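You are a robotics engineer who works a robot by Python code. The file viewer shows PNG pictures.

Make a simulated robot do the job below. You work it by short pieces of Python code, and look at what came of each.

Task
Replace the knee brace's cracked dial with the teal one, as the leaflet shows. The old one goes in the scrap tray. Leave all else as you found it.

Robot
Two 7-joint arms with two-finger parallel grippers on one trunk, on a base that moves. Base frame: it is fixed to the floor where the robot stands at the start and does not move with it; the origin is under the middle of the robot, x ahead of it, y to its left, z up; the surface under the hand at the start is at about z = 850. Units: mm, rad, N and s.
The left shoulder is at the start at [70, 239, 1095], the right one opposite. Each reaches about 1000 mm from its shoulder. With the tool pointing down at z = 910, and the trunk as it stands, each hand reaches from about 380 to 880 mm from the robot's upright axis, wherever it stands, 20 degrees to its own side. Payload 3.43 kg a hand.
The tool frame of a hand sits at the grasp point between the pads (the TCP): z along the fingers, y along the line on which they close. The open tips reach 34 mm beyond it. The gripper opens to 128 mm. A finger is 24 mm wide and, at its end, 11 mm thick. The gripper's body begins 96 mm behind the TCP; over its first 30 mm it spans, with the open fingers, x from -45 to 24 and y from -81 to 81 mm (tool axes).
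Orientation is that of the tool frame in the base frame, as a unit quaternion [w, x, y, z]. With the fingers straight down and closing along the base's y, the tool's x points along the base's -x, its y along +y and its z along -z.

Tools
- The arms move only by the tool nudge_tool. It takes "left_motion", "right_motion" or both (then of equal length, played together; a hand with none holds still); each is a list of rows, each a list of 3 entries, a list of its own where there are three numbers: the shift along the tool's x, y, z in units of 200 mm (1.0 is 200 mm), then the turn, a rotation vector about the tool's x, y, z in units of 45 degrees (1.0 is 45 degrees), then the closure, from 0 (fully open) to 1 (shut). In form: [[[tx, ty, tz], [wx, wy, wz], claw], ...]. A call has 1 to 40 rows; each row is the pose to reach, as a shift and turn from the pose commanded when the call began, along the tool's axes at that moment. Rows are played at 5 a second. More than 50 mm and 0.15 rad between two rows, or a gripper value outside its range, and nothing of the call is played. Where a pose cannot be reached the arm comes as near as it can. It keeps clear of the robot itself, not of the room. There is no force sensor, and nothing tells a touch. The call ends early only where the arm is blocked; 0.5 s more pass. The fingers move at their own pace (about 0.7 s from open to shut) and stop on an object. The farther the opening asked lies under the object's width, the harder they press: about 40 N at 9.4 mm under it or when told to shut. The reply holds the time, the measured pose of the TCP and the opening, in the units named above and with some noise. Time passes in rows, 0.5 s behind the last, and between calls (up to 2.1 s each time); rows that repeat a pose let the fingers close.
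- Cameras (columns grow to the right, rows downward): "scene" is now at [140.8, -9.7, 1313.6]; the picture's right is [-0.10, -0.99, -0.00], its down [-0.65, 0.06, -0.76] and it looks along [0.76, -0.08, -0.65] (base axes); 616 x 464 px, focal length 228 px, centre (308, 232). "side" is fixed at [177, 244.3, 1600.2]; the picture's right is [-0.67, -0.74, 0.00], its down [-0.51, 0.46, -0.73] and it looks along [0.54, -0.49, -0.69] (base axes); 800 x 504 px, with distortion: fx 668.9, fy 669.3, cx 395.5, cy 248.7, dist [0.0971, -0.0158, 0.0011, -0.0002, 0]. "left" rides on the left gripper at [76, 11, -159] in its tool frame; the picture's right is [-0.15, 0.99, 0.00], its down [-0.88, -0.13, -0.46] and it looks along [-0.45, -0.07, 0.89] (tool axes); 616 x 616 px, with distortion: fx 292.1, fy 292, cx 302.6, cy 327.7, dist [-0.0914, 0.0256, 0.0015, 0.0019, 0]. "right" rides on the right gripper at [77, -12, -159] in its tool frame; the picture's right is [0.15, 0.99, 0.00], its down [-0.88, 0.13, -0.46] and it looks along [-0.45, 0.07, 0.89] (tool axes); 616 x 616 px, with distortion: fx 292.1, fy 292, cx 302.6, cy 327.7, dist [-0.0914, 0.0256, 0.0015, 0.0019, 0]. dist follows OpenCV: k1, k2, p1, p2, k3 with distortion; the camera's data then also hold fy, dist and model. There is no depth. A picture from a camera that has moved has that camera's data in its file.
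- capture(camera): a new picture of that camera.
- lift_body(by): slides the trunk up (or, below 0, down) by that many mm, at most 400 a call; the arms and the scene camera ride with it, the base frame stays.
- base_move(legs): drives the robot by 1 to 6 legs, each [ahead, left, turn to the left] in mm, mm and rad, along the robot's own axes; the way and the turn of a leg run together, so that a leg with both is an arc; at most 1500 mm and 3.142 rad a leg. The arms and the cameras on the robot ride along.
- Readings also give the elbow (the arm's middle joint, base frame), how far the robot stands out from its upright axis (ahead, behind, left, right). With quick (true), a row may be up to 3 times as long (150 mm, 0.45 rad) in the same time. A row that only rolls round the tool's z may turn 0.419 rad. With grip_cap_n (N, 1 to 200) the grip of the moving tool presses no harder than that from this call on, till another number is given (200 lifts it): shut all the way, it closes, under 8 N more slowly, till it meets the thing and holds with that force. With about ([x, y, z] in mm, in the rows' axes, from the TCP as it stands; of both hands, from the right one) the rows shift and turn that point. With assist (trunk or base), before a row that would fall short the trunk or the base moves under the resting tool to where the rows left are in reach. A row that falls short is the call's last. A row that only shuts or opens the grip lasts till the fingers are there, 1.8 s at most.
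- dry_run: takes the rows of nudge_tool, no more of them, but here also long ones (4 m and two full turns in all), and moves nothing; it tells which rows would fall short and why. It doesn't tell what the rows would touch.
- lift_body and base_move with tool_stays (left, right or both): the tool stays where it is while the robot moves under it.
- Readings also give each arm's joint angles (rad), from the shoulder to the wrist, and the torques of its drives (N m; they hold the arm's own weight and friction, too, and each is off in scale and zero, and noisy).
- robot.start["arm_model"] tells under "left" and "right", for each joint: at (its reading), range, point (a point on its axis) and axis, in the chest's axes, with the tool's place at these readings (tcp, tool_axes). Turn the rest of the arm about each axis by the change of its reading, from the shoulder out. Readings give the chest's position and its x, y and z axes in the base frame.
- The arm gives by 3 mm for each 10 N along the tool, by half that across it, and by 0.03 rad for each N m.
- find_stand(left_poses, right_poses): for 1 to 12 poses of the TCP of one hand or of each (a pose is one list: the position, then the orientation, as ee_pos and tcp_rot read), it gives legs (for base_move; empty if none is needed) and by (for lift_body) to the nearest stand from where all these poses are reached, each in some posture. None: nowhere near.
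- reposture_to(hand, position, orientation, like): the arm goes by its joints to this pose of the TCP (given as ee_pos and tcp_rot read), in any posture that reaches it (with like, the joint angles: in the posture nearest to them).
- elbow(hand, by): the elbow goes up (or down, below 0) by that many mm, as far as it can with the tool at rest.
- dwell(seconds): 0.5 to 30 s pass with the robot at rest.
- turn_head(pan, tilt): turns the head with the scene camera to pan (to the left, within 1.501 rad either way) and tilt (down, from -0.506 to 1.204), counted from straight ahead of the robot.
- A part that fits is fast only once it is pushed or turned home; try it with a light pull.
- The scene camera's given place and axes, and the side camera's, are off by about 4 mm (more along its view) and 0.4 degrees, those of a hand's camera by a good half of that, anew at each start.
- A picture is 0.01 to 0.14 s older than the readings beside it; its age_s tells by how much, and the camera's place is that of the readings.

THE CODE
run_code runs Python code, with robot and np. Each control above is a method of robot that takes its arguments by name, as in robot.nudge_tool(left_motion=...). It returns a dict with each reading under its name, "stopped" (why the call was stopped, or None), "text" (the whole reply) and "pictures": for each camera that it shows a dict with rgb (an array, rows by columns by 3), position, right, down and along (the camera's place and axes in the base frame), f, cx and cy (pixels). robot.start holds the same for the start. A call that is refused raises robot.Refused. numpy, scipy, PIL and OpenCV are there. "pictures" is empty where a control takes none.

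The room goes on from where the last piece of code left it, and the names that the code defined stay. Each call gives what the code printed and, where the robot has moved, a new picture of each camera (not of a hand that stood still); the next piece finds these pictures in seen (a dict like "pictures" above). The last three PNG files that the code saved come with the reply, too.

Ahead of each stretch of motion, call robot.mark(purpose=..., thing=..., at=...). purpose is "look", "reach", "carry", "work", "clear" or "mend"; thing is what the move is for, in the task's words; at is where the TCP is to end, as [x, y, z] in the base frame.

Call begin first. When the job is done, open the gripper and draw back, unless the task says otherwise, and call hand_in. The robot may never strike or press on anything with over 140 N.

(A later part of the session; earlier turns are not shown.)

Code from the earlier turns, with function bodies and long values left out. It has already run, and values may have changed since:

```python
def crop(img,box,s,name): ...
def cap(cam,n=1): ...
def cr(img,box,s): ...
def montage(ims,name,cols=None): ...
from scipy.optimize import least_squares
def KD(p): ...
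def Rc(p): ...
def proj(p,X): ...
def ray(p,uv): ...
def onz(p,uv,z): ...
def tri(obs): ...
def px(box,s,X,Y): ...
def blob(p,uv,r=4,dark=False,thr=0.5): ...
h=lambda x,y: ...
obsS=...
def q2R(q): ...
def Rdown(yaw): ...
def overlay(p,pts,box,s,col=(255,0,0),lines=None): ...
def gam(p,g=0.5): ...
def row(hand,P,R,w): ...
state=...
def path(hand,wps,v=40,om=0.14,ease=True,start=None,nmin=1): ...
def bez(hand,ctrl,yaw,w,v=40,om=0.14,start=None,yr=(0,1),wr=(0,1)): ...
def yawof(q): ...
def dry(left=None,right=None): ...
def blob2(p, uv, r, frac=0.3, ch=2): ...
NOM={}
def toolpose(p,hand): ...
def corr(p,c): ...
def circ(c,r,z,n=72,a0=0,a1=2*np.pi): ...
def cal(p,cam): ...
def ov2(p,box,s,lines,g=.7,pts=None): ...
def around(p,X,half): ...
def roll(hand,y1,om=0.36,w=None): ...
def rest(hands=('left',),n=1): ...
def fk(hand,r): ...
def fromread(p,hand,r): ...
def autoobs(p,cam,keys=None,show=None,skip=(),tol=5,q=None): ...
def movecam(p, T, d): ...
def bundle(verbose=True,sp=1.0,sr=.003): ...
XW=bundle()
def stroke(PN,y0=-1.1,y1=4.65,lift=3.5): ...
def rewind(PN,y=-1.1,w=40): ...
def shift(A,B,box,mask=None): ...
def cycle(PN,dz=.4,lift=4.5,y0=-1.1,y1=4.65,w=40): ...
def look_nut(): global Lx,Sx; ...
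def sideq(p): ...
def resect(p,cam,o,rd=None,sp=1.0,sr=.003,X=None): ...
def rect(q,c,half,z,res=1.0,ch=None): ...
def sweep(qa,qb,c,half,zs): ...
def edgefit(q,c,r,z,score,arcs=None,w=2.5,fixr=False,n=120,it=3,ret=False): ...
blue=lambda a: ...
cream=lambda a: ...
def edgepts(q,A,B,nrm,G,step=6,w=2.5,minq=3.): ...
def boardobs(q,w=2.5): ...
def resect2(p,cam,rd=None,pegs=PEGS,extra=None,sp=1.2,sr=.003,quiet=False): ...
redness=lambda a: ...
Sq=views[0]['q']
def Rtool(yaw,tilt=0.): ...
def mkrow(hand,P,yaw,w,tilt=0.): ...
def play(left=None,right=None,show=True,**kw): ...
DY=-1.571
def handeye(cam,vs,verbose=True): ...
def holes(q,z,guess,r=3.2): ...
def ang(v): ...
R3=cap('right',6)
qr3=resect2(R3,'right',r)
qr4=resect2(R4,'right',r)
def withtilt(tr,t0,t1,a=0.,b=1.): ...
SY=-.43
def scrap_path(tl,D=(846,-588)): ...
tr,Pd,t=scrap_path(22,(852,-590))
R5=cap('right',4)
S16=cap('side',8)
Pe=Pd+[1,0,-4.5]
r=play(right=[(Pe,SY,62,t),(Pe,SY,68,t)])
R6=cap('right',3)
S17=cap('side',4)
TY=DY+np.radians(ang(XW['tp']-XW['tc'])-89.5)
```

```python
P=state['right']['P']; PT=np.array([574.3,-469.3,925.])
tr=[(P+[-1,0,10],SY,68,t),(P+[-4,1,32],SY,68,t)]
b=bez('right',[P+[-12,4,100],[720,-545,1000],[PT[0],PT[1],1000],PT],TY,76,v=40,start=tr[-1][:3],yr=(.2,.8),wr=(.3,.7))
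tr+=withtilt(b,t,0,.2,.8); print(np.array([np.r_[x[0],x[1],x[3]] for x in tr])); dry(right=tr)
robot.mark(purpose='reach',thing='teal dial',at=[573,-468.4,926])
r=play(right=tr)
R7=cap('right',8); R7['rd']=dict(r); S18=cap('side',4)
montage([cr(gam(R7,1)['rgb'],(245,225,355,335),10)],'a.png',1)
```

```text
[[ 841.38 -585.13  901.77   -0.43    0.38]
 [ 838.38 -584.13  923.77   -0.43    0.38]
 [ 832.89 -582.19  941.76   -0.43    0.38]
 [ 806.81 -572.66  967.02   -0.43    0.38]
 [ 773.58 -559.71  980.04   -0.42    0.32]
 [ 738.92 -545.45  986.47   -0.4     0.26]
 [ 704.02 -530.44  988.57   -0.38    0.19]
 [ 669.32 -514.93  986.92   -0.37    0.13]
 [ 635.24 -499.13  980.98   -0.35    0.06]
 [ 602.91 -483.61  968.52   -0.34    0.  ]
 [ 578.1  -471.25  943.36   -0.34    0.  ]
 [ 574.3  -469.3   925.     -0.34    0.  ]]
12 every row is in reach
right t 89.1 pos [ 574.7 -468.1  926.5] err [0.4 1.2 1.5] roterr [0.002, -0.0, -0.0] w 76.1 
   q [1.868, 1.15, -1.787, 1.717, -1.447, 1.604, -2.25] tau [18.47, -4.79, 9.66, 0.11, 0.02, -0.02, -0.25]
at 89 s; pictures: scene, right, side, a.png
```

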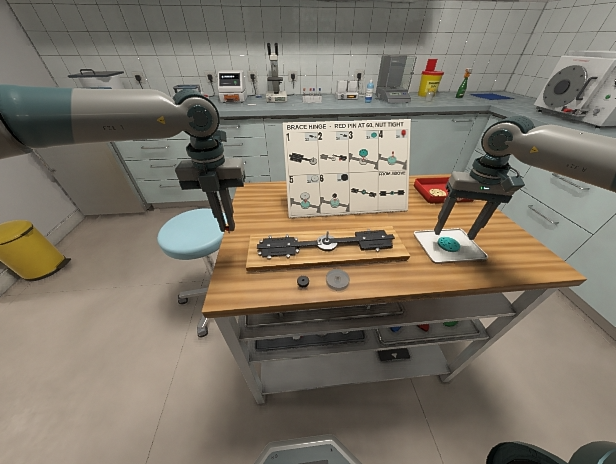

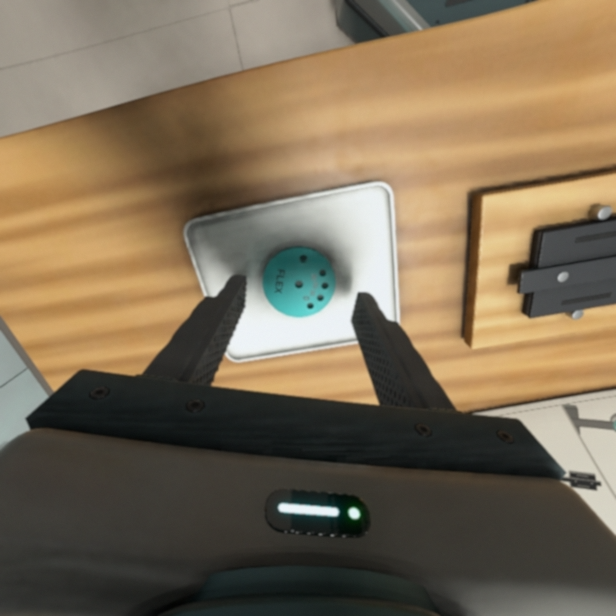

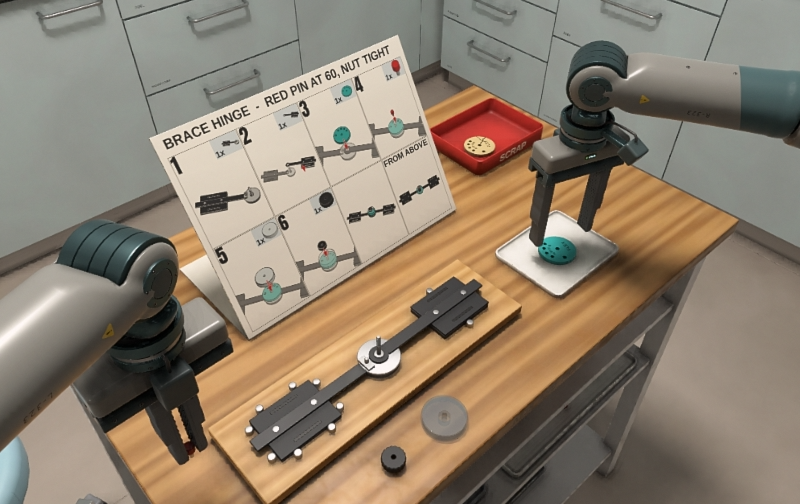

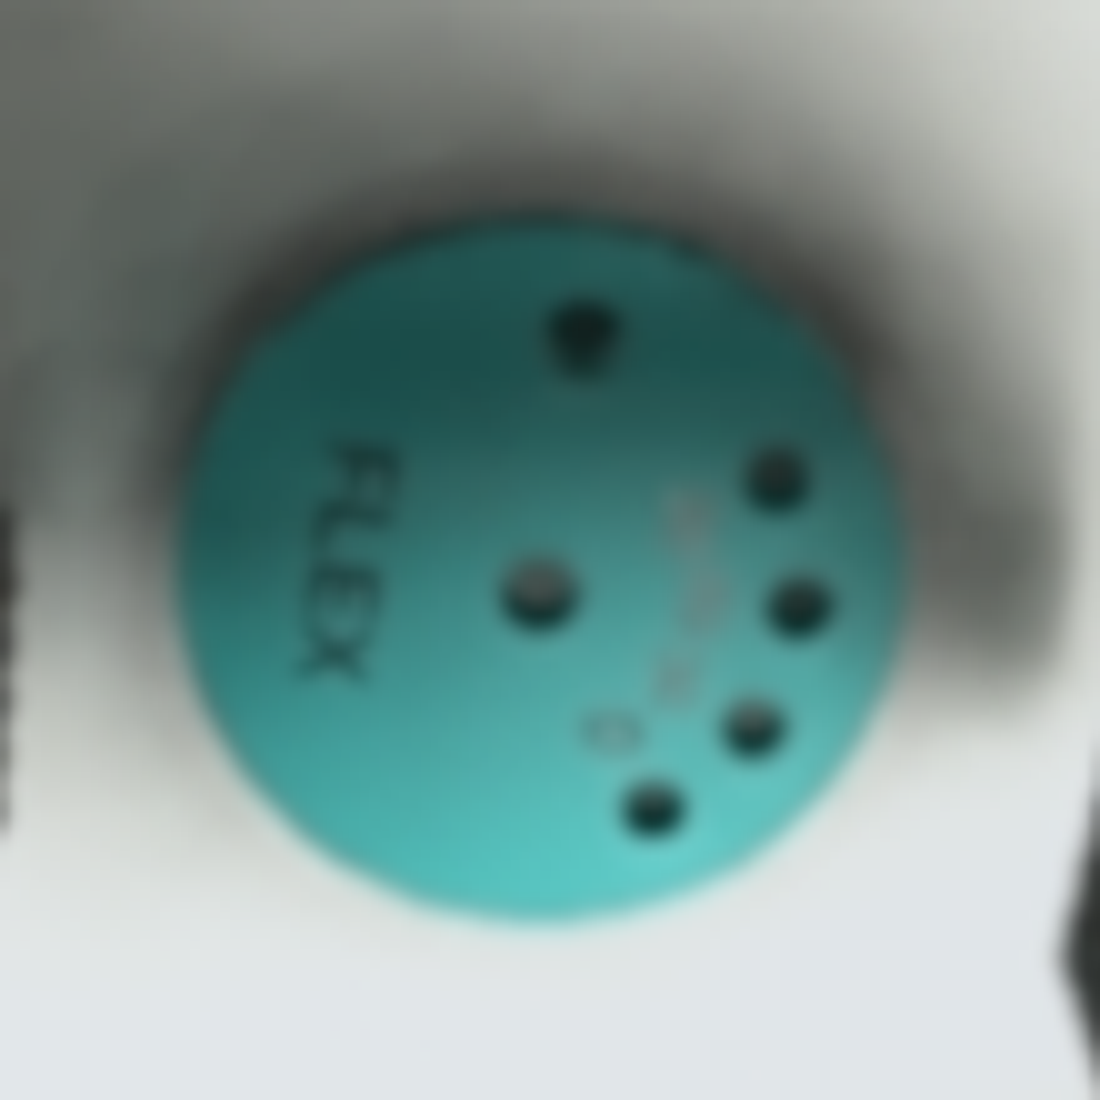

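```python
DM={'c':(0,0),'peg':(21,0),'90':(21,-53.7),'60':(21,-83.4),'30':(21,-113.1),'0':(21,-142.7)}
def dialpts(c,z,th): return {k:np.array([c[0]+r*np.cos(np.radians(th+a)),c[1]+r*np.sin(np.radians(th+a)),z]) for k,(r,a) in DM.items()}
def toolcam(p,cam):
    # camera in a frame: x = tool x, y = -tool y, z = -tool z (z up), origin at the TCP
    q=dict(cal(NOM[cam],cam)); F=np.array([1,-1,-1.]); q['position']=q['position']*F
    for k in('right','down','along'): q[k]=q[k]*F
    q['rgb']=p['rgb']; return q
def ringfit(q,c,z,r,G,w=1.3,n=24,sign=1):
    """centre of a hole from its rim (step dark->bright going outward)"""
    return edgefit(q,c,r,z,lambda a:-sign*G(a),w=w,n=n,fixr=False,it=2)
def dialfit(q,c,z,th,G,arcs,keys=('c','peg','90','60','30','0'),show=None,fixz=False,H=None):
    H=H or G
    for it in range(2):
        D=dialpts(c,z,th); ks=[k for k in keys]; U=[]
        for k in ks:
            f=ringfit(q,D[k],z,3.0 if k in('c','peg') else 2.6,H); U.append(proj(q,[f[0],f[1],z])[0])
        U=np.array(U); f=edgefit(q,c,29,z,G,arcs=arcs,w=2); t=np.concatenate([np.radians(np.arange(a,b,15)) for a,b in arcs]); V=proj(q,np.c_[f[0]+f[2]*np.cos(t),f[1]+f[2]*np.sin(t),np.full(len(t),z)])
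        def res(x):
            zz=z if fixz else x[2]; D=dialpts(x[:2],zz,x[3]); return np.r_[((proj(q,[D[k] for k in ks])-U)).ravel(),np.linalg.norm(onz(q,V,zz)[:,:2]-x[:2],axis=1)-29]
        s=least_squares(res,np.r_[c[:2],z,th],loss='soft_l1',f_scale=.3); c,z,th=s.x[:2],(z if fixz else s.x[2]),s.x[3]
    print('dial c',c,'z %.2f th %.2f'%(z,th),'rim',f,'res',s.fun[:2*len(ks)].round(1).tolist())
    if show is not None:
        D=dialpts(c,z,th); show.append(ov2(q,around(q,[*c,z],48),7,[circ(c,29,z)]+[circ(D[k],2.8,z,16) for k in D],.7))
    return c,z,th
ims=[]
tealG=lambda a:a[...,1]+a[...,2]-2*a[...,0]
lum=lambda a:np.log(a.mean(2)+8)*50
old3=dialfit(toolcam(R3,'right'),[-.3,0],-27.3,0,lum,[(120,240)],keys=('peg','90','60','30','0'),show=ims,fixz=True)
old5=dialfit(toolcam(R5,'right'),[-.3,0],-27.3,0,lambda a:a[...,1],[(-60,60),(120,240)],show=ims)
new7=dialfit(toolcam(R7,'right'),[1.5,1.5],-64,0,tealG,[(60,300)],show=ims,H=lum)
montage(ims,'a.png',2)
q7=resect2(R7,'right',R7['rd'])
```

```text
dial c [-0.64  0.24] z -27.30 th -1.78 rim [-6.65 -0.93 23.56  0.31] res [0.3, 0.2, -0.1, 0.0, -0.0, -0.1, 0.1, 0.1, 0.3, -0.1]
dial c [0.18 0.47] z -25.20 th -1.84 rim [ 0.18  0.25 29.08  0.05] res [-0.3, 0.1, 0.1, -0.4, 0.2, -0.1, 0.2, 0.1, 0.2, 0.1, 0.3, 0.1]
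dial c [0.53 1.87] z -64.87 th -2.04 rim [ 0.7   1.79 29.05  0.1 ] res [-0.0, -0.2, 0.4, 0.3, 0.2, -0.0, 0.1, 0.0, 0.0, -0.3, 0.1, -0.3]
resect 51 1 med 0.11 TCP [ 574.44 -466.36  926.46] cam [ 575.8  -467.23  927.66] read [574.7, -468.1, 926.5] yaw -0.3366 axis [-1.5  1.6]
at 89 s; pictures: a.png
```

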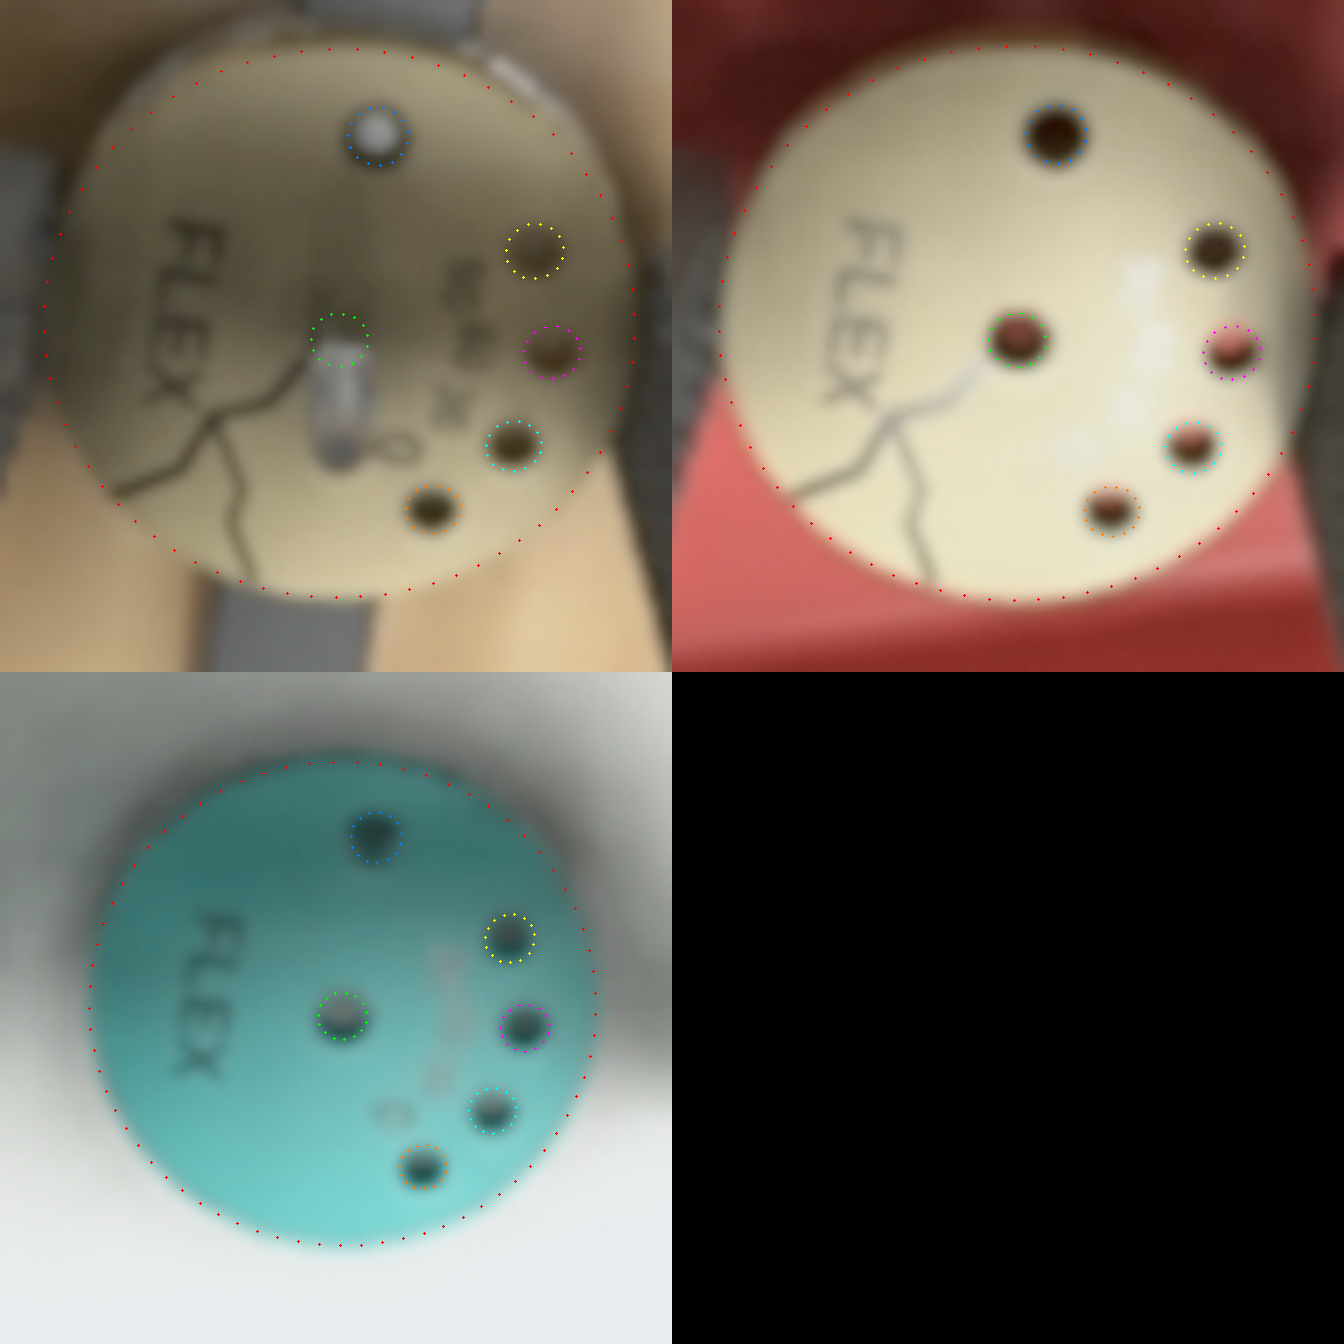

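```python
print(tri([(Sq,obsS['tc']),(q7,proj(toolcam(R7,'right'),[*new7[0],new7[1]])[0])]))
PT2=np.array([573.6,-470.6,886.3])
robot.mark(purpose='reach',thing='teal dial',at=[574,-469.3,887.7])
r=play(right=path('right',[(PT2+[0,0,3],TY,68)],v=14)+[(PT2,TY,68)])
R8=cap('right',6); R8['rd']=dict(r); ims=[]
new8=dialfit(toolcam(R8,'right'),[0,0.3],-26,-2,tealG,[(110,250)],show=ims,H=lum); montage(ims,'a.png')
```

```text
(array([ 572.56, -467.56,  864.62]), [array([0.2, 0.1]), array([0.2, 0.4])])
right t 90.9 pos [ 573.2 -471.5  887.8] err [-0.4 -0.9  1.5] roterr [0.002, -0.0, -0.0] w 68.2 
   q [1.822, 1.159, -1.831, 1.728, -1.478, 1.525, -2.251] tau [16.96, -3.68, 8.63, 0.25, 0.06, 0.03, -0.17]
dial c [-0.25 -0.82] z -27.24 th -1.92 rim [-0.31 -0.92 28.91  0.05] res [-0.0, -0.1, 0.6, 1.0, 0.1, -0.1, -0.1, 0.1, -0.0, -0.4, 0.1, -0.5]
at 91 s; pictures: scene, right, side, a.png
```

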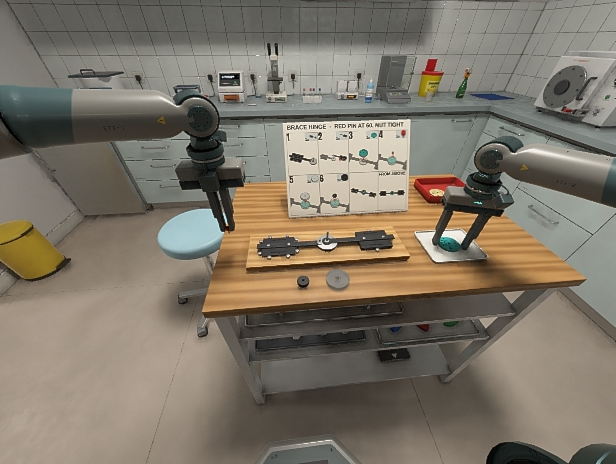

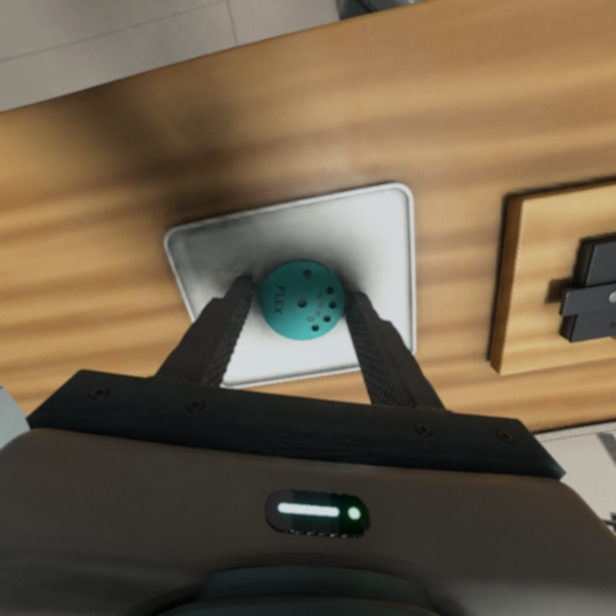

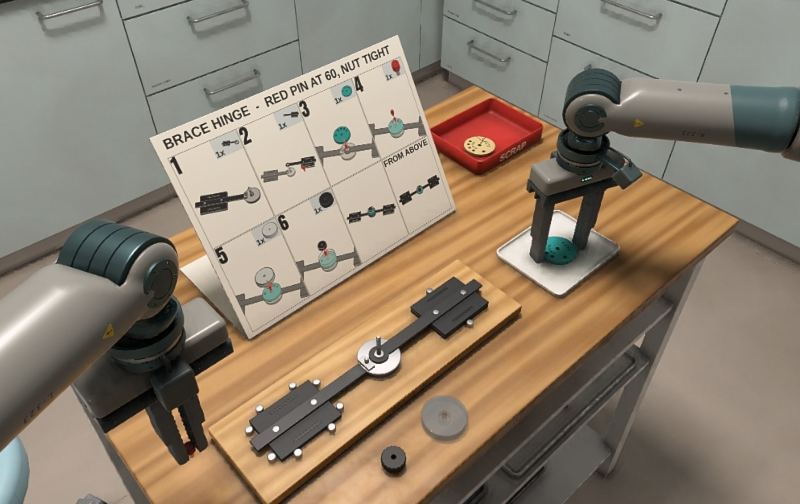

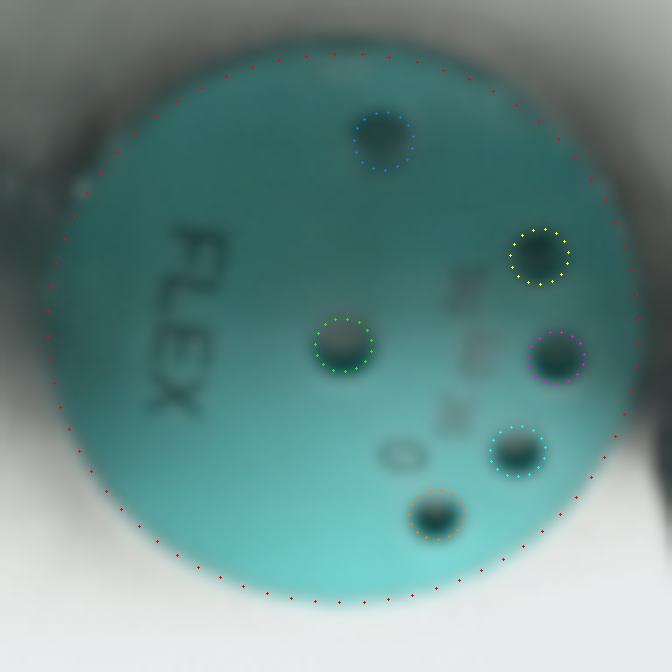

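```python
r=play(right=[(PT2+[0.2,0.6,0],TY,0)],grip_cap_n=25)
robot.mark(purpose='carry',thing='teal dial',at=[594,-110.3,963])
P=state['right']['P']; DY2=-1.555; PH=np.array([595.4,-111.4,962.0])
tr=[(P+[0,0,6],TY,0)]
tr+=bez('right',[P+[0,0,110],[585,-330,1010],[595.4,-125,1015],[595.4,-111.4,995],PH+[0,0,6]],DY2,0,v=42,start=tr[-1],yr=(.06,.88))+[(PH,DY2,0)]
print(np.array([np.r_[x[0],x[1]] for x in tr]))
r=play(right=tr)
R9=cap('right',8); R9['rd']=dict(r); S19=cap('side',8); L16=cap('left',4); ims=[]
qr9=resect2(R9,'right',r)
new9=dialfit(toolcam(R9,'right'),[-.6,0.3],-28,-2,tealG,[(110,250),(-70,70)],show=ims,H=lum)
montage(ims+[cr(gam(S19,.6)['rgb'],(335,295,425,385),7),cr(gam(L16,.6)['rgb'],(530,205,616,295),7)],'a.png',2)
```

```text
right t 91.7 pos [ 573.1 -470.1  888.2] err [-0.7 -0.1  1.9] roterr [0.002, -0.0, -0.0] w 57.8 
   q [1.822, 1.159, -1.829, 1.733, -1.48, 1.525, -2.248] tau [17.13, -2.52, 8.24, 1.14, 0.24, 0.19, -0.19]
[[ 573.8  -470.    892.3    -0.34]
 [ 573.98 -467.68  912.22   -0.34]
 [ 575.37 -449.09  945.41   -0.45]
 [ 577.55 -418.24  967.56   -0.59]
 [ 579.94 -382.88  981.72   -0.72]
 [ 582.34 -345.92  991.05   -0.85]
 [ 584.69 -308.3   997.21   -0.99]
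 [ 586.98 -270.35 1000.98   -1.12]
 [ 589.19 -232.24 1002.67   -1.26]
 [ 591.32 -194.1  1002.16   -1.39]
 [ 593.33 -156.14  998.5    -1.52]
 [ 595.12 -118.95  985.78   -1.55]
 [ 595.4  -111.4   968.     -1.55]
 [ 595.4  -111.4   962.     -1.55]]
right t 95.8 pos [ 593.9 -110.4  961.6] err [-1.5  1.  -0.4] roterr [0.003, 0.003, -0.002] w 57.8 
   q [1.957, 0.487, -1.831, 1.754, -1.25, 1.44, -0.384] tau [25.0, 0.8, 9.11, -1.32, -0.03, -0.06, -0.21]
resect 73 6 med 0.18 TCP [ 593.37 -110.7   963.  ] cam [ 592.95 -109.36  962.72] read [593.9, -110.4, 961.6] yaw -1.5557 axis [-2.8  3. ]
dial c [0.87 0.31] z -24.58 th -4.58 rim [ 1.02  0.38 29.01  0.25] res [0.0, -0.2, 2.5, -1.0, 0.4, -1.0, -0.2, -0.7, -0.5, -0.4, -1.1, -0.4]
at 96 s; pictures: scene, right, side, a.png
```

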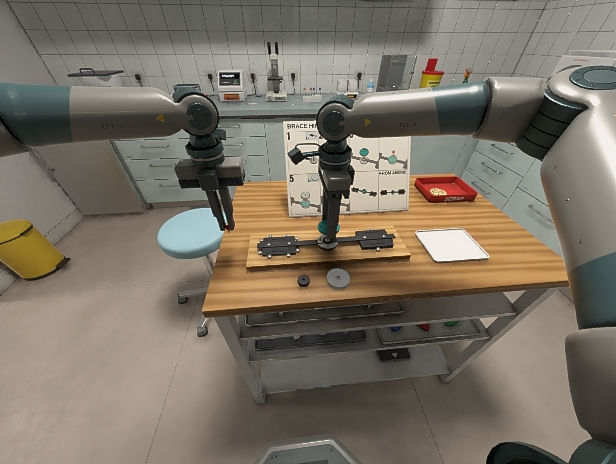

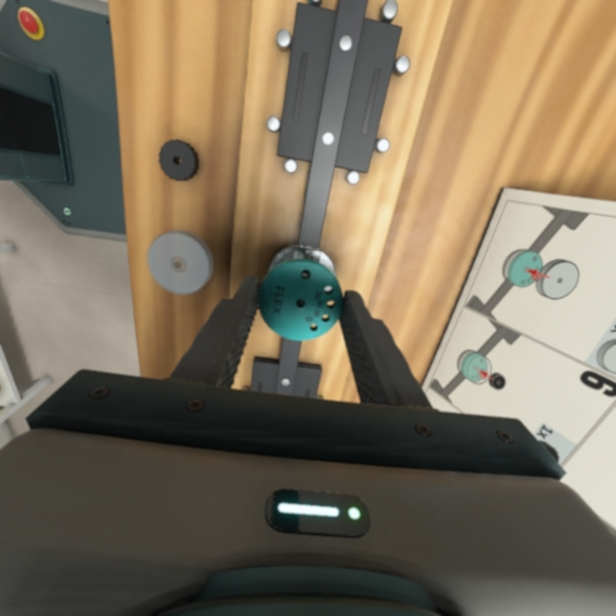

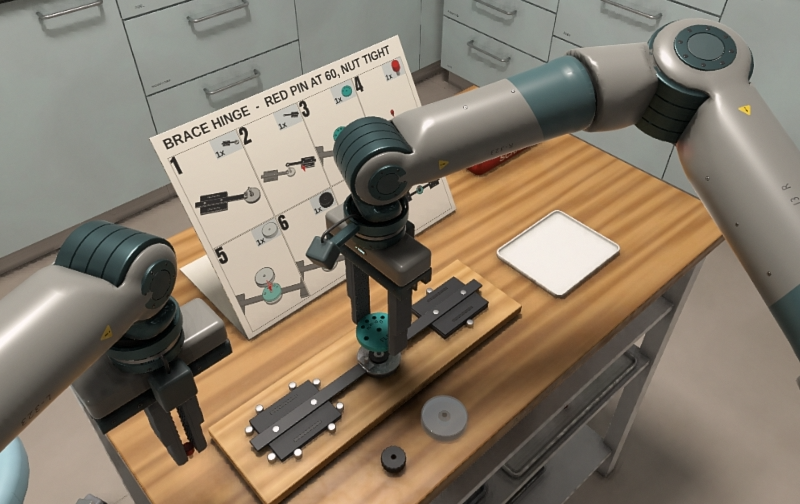

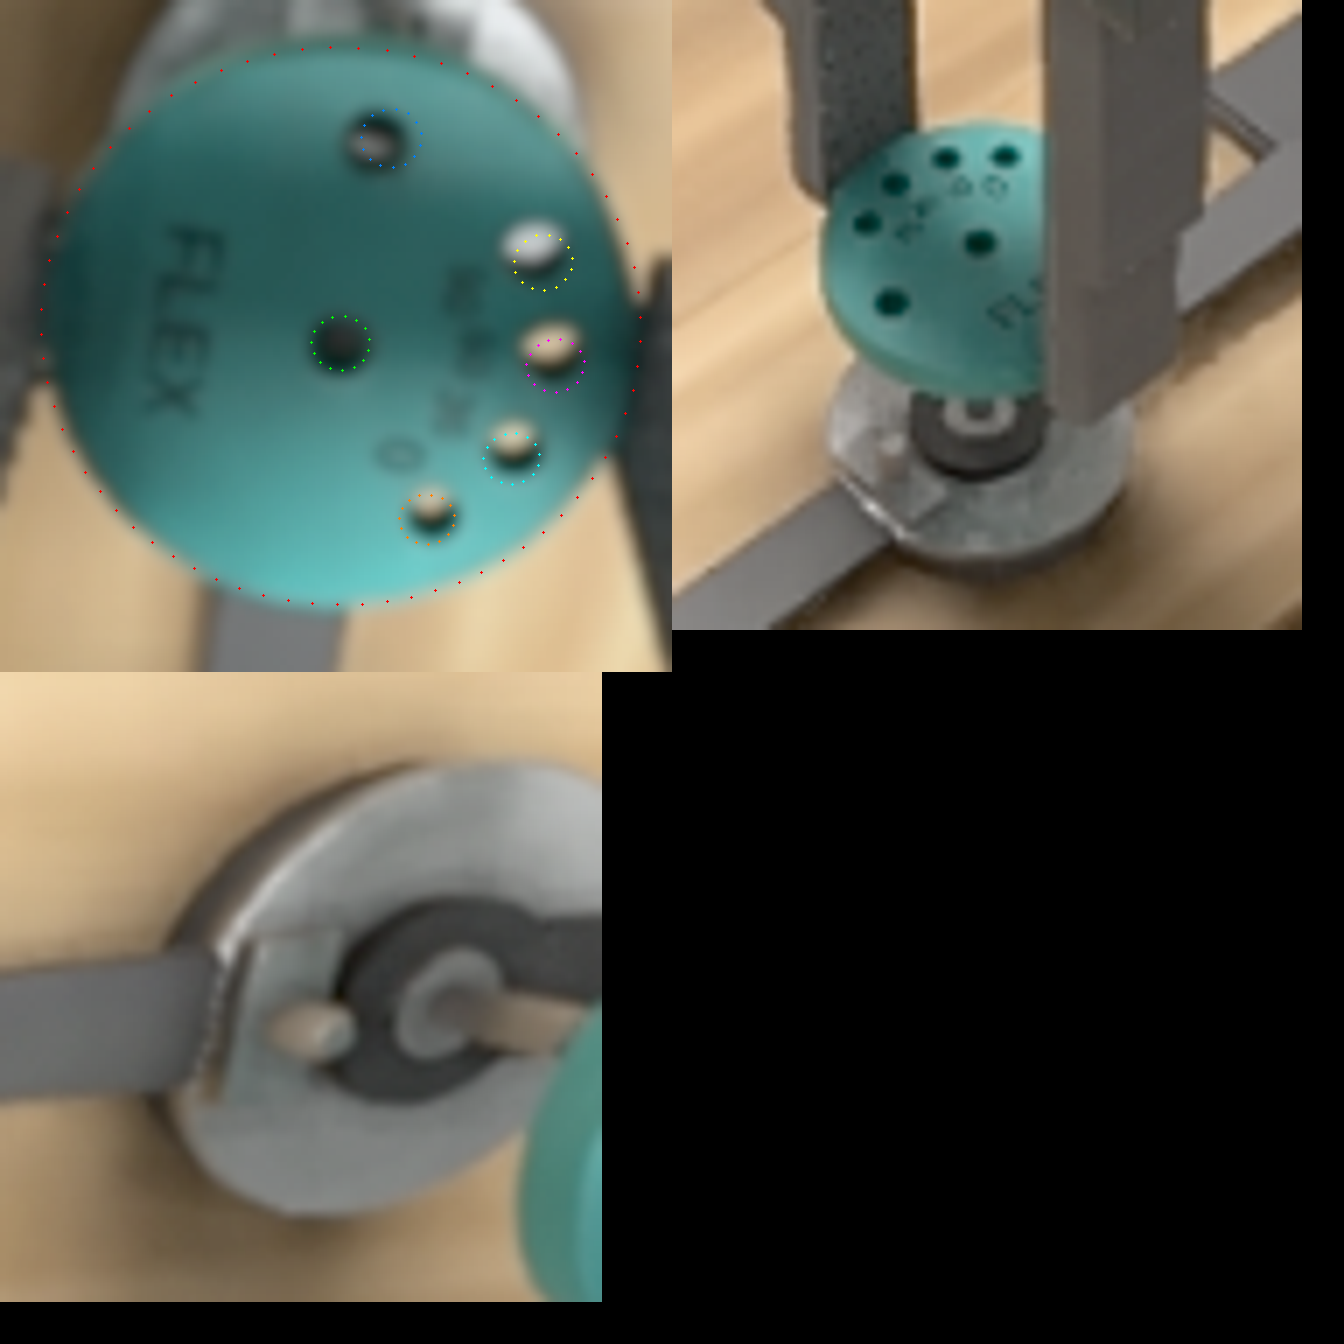

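```python
ims=[]
tealN=lambda a:60*(a[...,1]+a[...,2]-2*a[...,0])/(a.sum(2)+30)+np.minimum(a[...,1]-a[...,0],60)
new9=dialfit(toolcam(R9,'right'),[-.6,0.3],-28,-2,tealG,[(110,250)],show=ims,H=lambda a:a[...,1]-a[...,0],fixz=True)
def tc2w(q,c,z): return q['T']+q['R'].apply([c[0],-c[1],-z])
Hole=tc2w(qr9,new9[0],new9[1]); print('hole',Hole,'peg angle',180+np.degrees(-1.5557)+new9[2])
s16=sideq(S16)
us=blob(S16,px((335,305),7,304,222),r=2.5); print('stud side',onz(s16,us,921.6),'was',onz(Sq,obsS['stud'],921.6))
uh=blob(S19,px((335,295),7,308,243),r=3.5,dark=True); print('hole side',onz(s16,uh,Hole[2]))
up=blob(S19,px((335,295),7,218,303),r=3.5,dark=True); print('peg hole side',onz(s16,up,Hole[2]))
for k in ['r1','r2']:
    print(k,onz(qr9,autoobs(R9,'right',keys=[k],q=qr9)[k],XW[k][2]),onz(qr3,autoobs(R3,'right',keys=[k],q=qr3).get(k,[0,0]),XW[k][2]))
print('old hole',tc2w(qr3,old3[0],old3[1]),tc2w(qr4,old3[0],old3[1]))
montage(ims,'a.png')
```

```text
dial c [-0.79  0.13] z -28.00 th -0.34 rim [-1.69 -0.   28.46  0.11] res [-0.1, 0.0, -0.3, -0.1, -0.1, 0.5, 0.2, 0.7, 0.4, 0.2, 0.9, 0.3]
hole [ 593.18 -111.41  935.  ] peg angle 90.52260703815783
stud side [[ 593.72 -110.21  921.6 ]] was [[ 594.73 -109.93  921.6 ]]
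hole side [[ 593.54 -111.4   935.  ]]
peg hole side [[594.01 -90.94 935.  ]]
r1 [[595.64  52.36 882.26]] [[420.16  27.06 882.26]]
r2 [[595.16  -3.72 882.34]] [[595.19  -3.62 882.34]]
old hole [ 593.98 -110.85  895.04] [ 593.9  -110.99  906.15]
at 96 s; pictures: a.png
```

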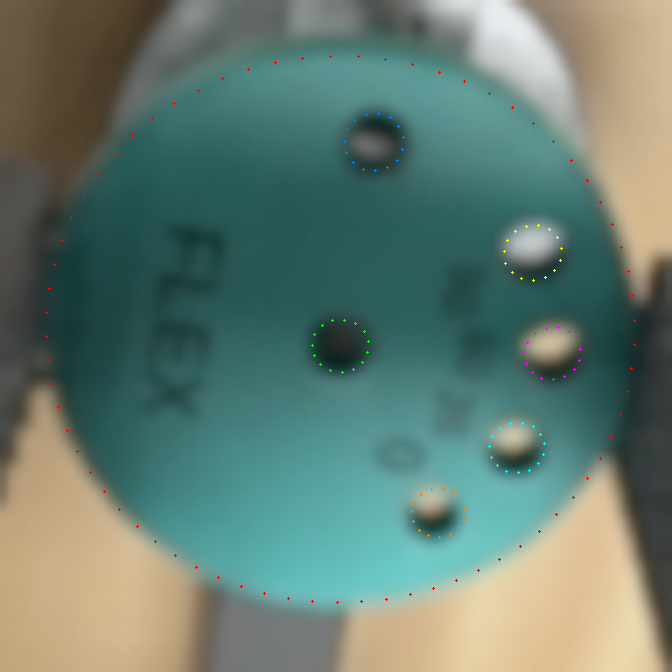

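```python
robot.mark(purpose='carry',thing='teal dial',at=[594,-109.8,958])
PH2=np.array([596.1,-110.7,957.3])
r=play(right=[(PH2+[0,0,2],DY2,0),(PH2,DY2,0)])
R10=cap('right',8); R10['rd']=dict(r); S20=cap('side',8); qr10=resect2(R10,'right',r)
Hole=tc2w(qr10,new9[0],new9[1]); print('hole',Hole)
uh=blob(S20,proj(s16,Hole)[0],r=3.5,dark=True); print('hole side',onz(s16,uh,Hole[2]))
montage([cr(gam(p,.6)['rgb'],(280,283,320,323),15) for p in (R9,R10)],'a.png')
```

```text
right t 96.6 pos [ 595.1 -108.7  956.7] err [-1.   2.  -0.6] roterr [0.003, 0.003, -0.002] w 57.8 
   q [1.95, 0.483, -1.833, 1.751, -1.257, 1.436, -0.384] tau [25.27, 0.85, 9.0, -1.35, -0.05, -0.09, -0.15]
resect 72 6 med 0.18 TCP [ 594.63 -109.84  958.63] cam [ 594.83 -108.01  957.93] read [595.1, -108.7, 956.7] yaw -1.5555 axis [-2.2  2.5]
hole [ 594.46 -110.56  930.63]
hole side [[ 595.06 -110.67  930.63]]
at 97 s; pictures: scene, right, side, a.png
```

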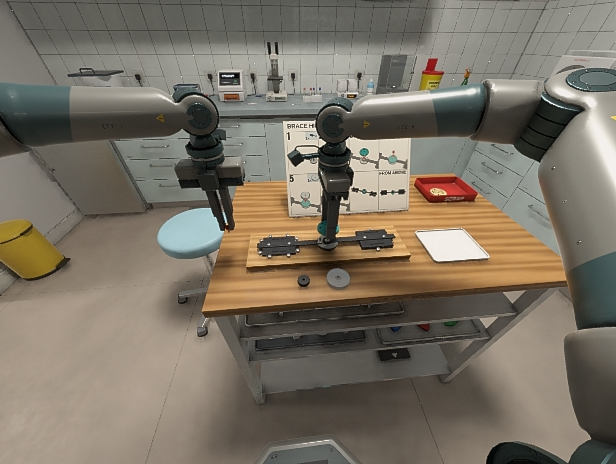

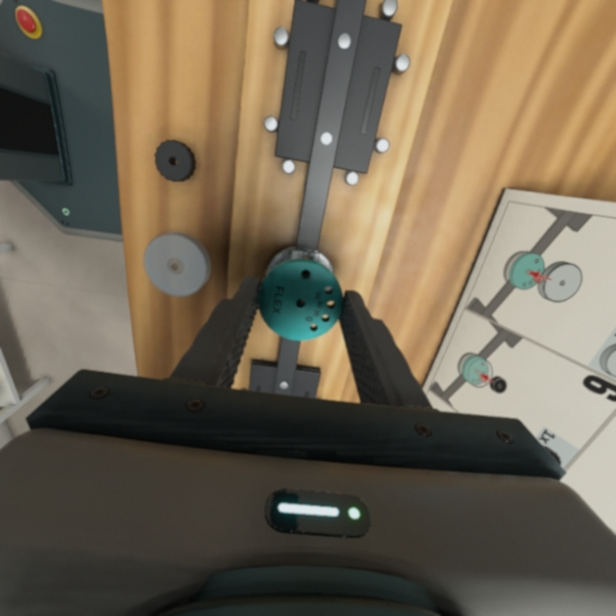

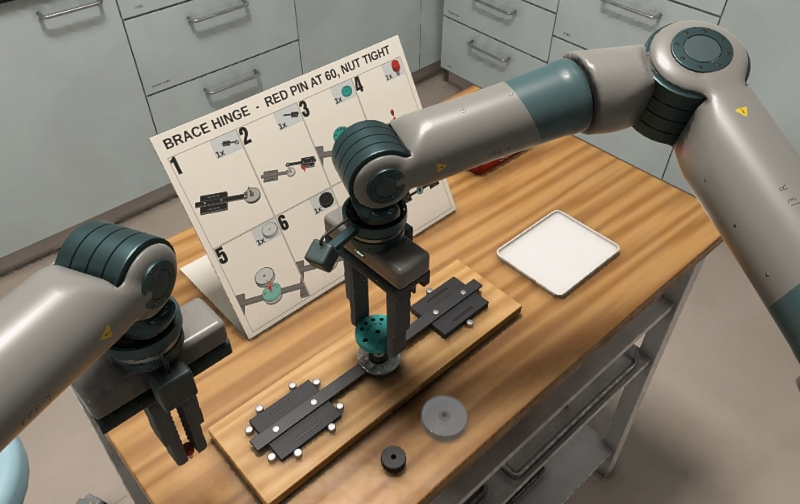

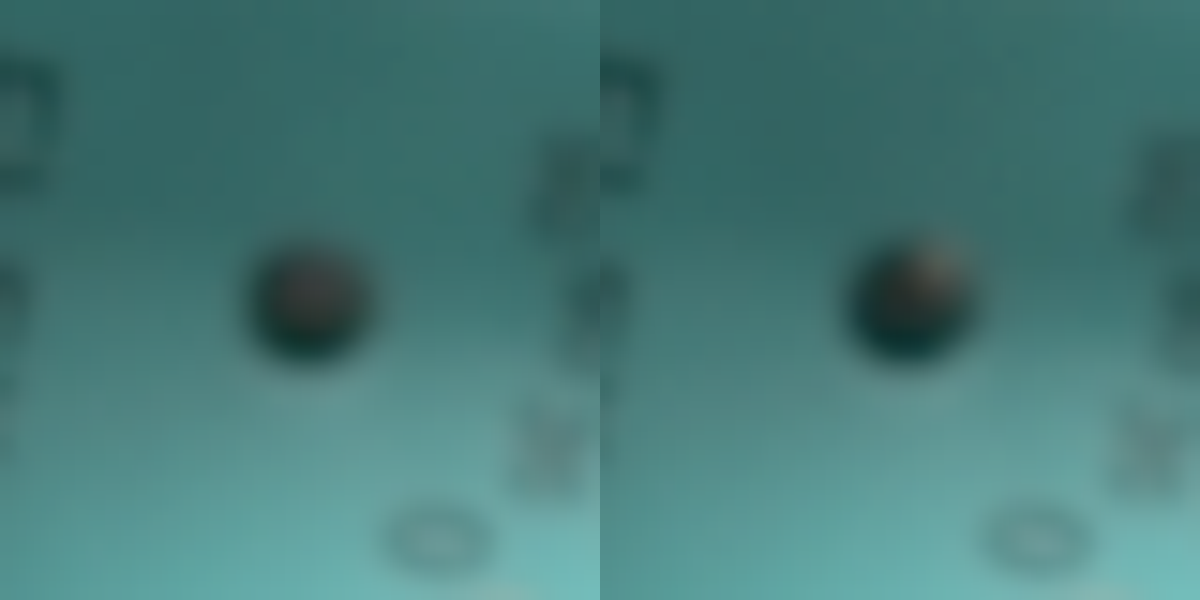

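```python
robot.mark(purpose='work',thing='teal dial',at=[594,-109.8,951])
PH3=np.array([595.4,-110.8,950.5])
r=play(right=[(PH3+[0,0,6],DY2,0),(PH3+[0,0,4],DY2,0),(PH3+[0,0,2],DY2,0),(PH3,DY2,0)])
R11=cap('right',8); R11['rd']=dict(r); S21=cap('side',8); qr11=resect2(R11,'right',r)
montage([cr(gam(R11,.6)['rgb'],(250,250,350,350),7),cr(gam(S21,.6)['rgb'],(335,295,425,385),7)],'a.png')
```

```text
right t 97.7 pos [ 593.4 -110.9  950.9] err [-2.  -0.1  0.4] roterr [0.003, 0.003, -0.002] w 57.8 
   q [1.941, 0.489, -1.838, 1.758, -1.267, 1.428, -0.38] tau [24.88, 1.04, 9.01, -1.04, -0.03, 0.14, -0.18]
resect 68 6 med 0.19 TCP [ 594.28 -111.13  952.  ] cam [ 594.4  -109.47  951.26] read [593.4, -110.9, 950.9] yaw -1.5557 axis [-2.1  2.9]
at 98 s; pictures: scene, right, side, a.png
```

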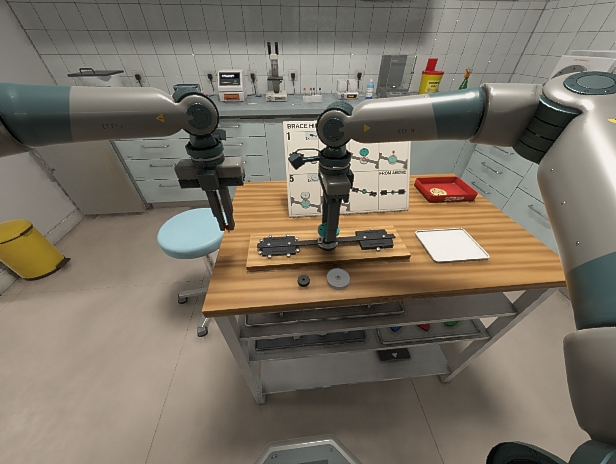

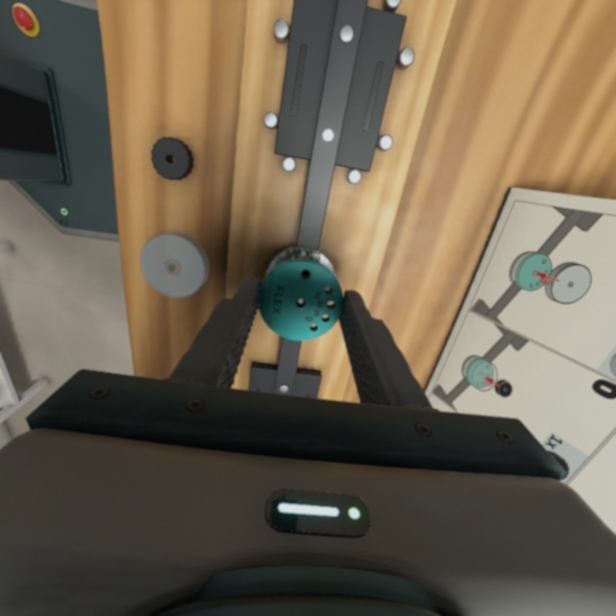

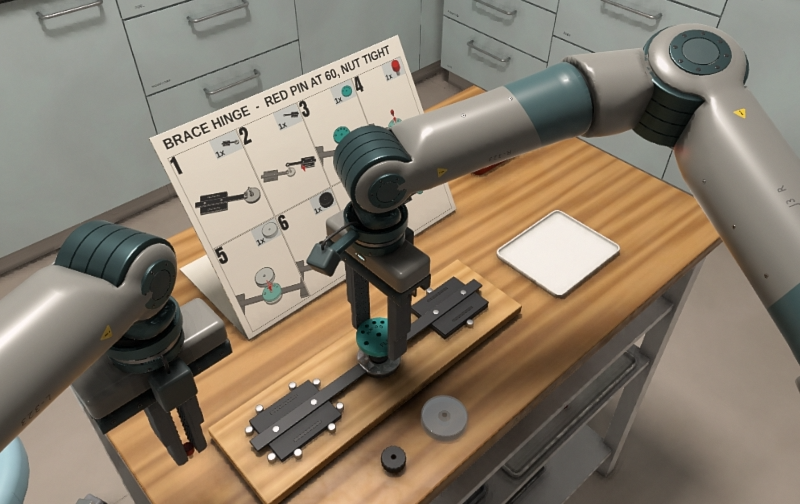

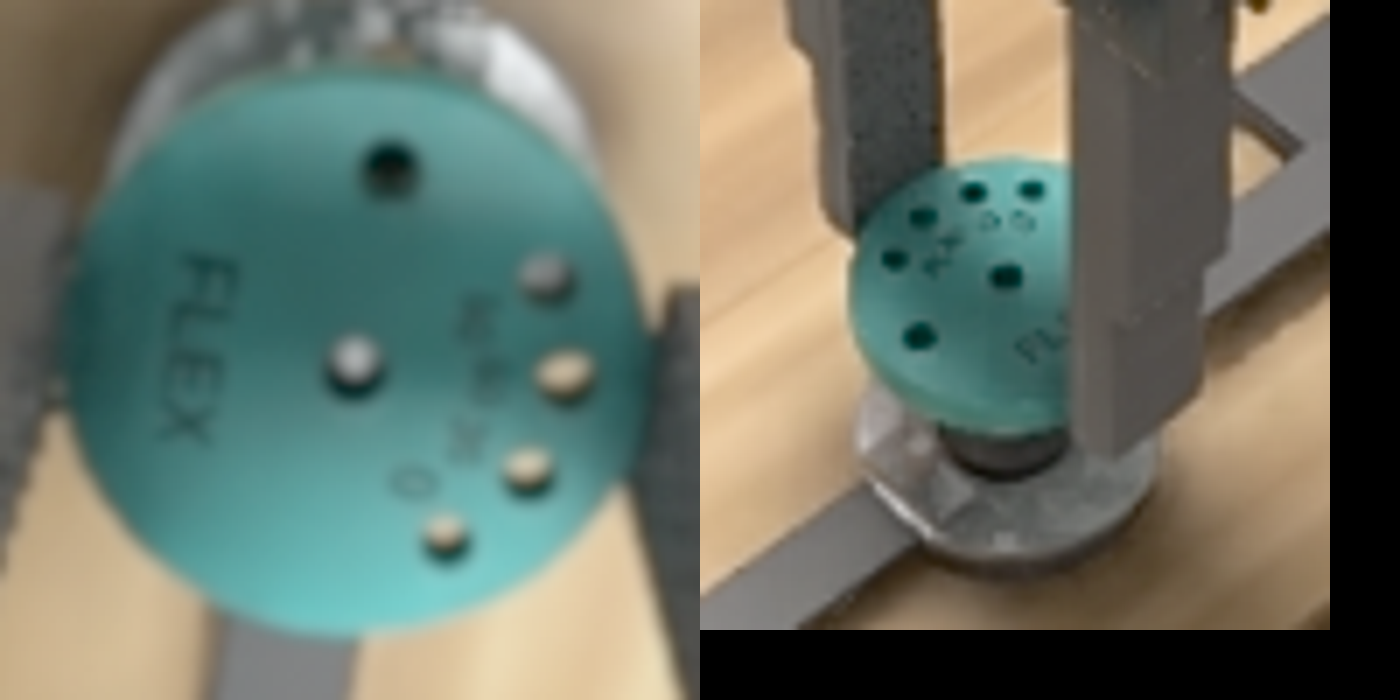

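```python
robot.mark(purpose='work',thing='teal dial',at=[594,-109.8,926])
B=np.array([595.4,-110.5,0])
r=play(right=[(B+[0,0,z],DY2,0) for z in (946,940,934,930,927.5,926,925)])
R12=cap('right',8); R12['rd']=dict(r); S22=cap('side',8); qr12=resect2(R12,'right',r); Lx=cap('left',4)
montage([cr(gam(R12,.6)['rgb'],(250,250,350,350),7),cr(gam(S22,.6)['rgb'],(335,305,425,395),7),cr(gam(Lx,.6)['rgb'],(530,205,616,295),7)],'a.png',2)
```

```text
right t 99.5 pos [ 593.9 -111.1  926.9] err [-1.5 -0.6  1.9] roterr [0.004, 0.001, -0.002] w 57.8 
   q [1.904, 0.489, -1.852, 1.772, -1.306, 1.396, -0.367] tau [24.89, 1.1, 8.83, -0.63, 0.21, 0.35, -0.2]
resect 60 5 med 0.19 TCP [ 594.79 -110.79  927.05] cam [ 595.34 -109.72  925.19] read [593.9, -111.1, 926.9] yaw -1.5553 axis [-1.1  4.2]
at 99 s; pictures: scene, right, side, a.png
```

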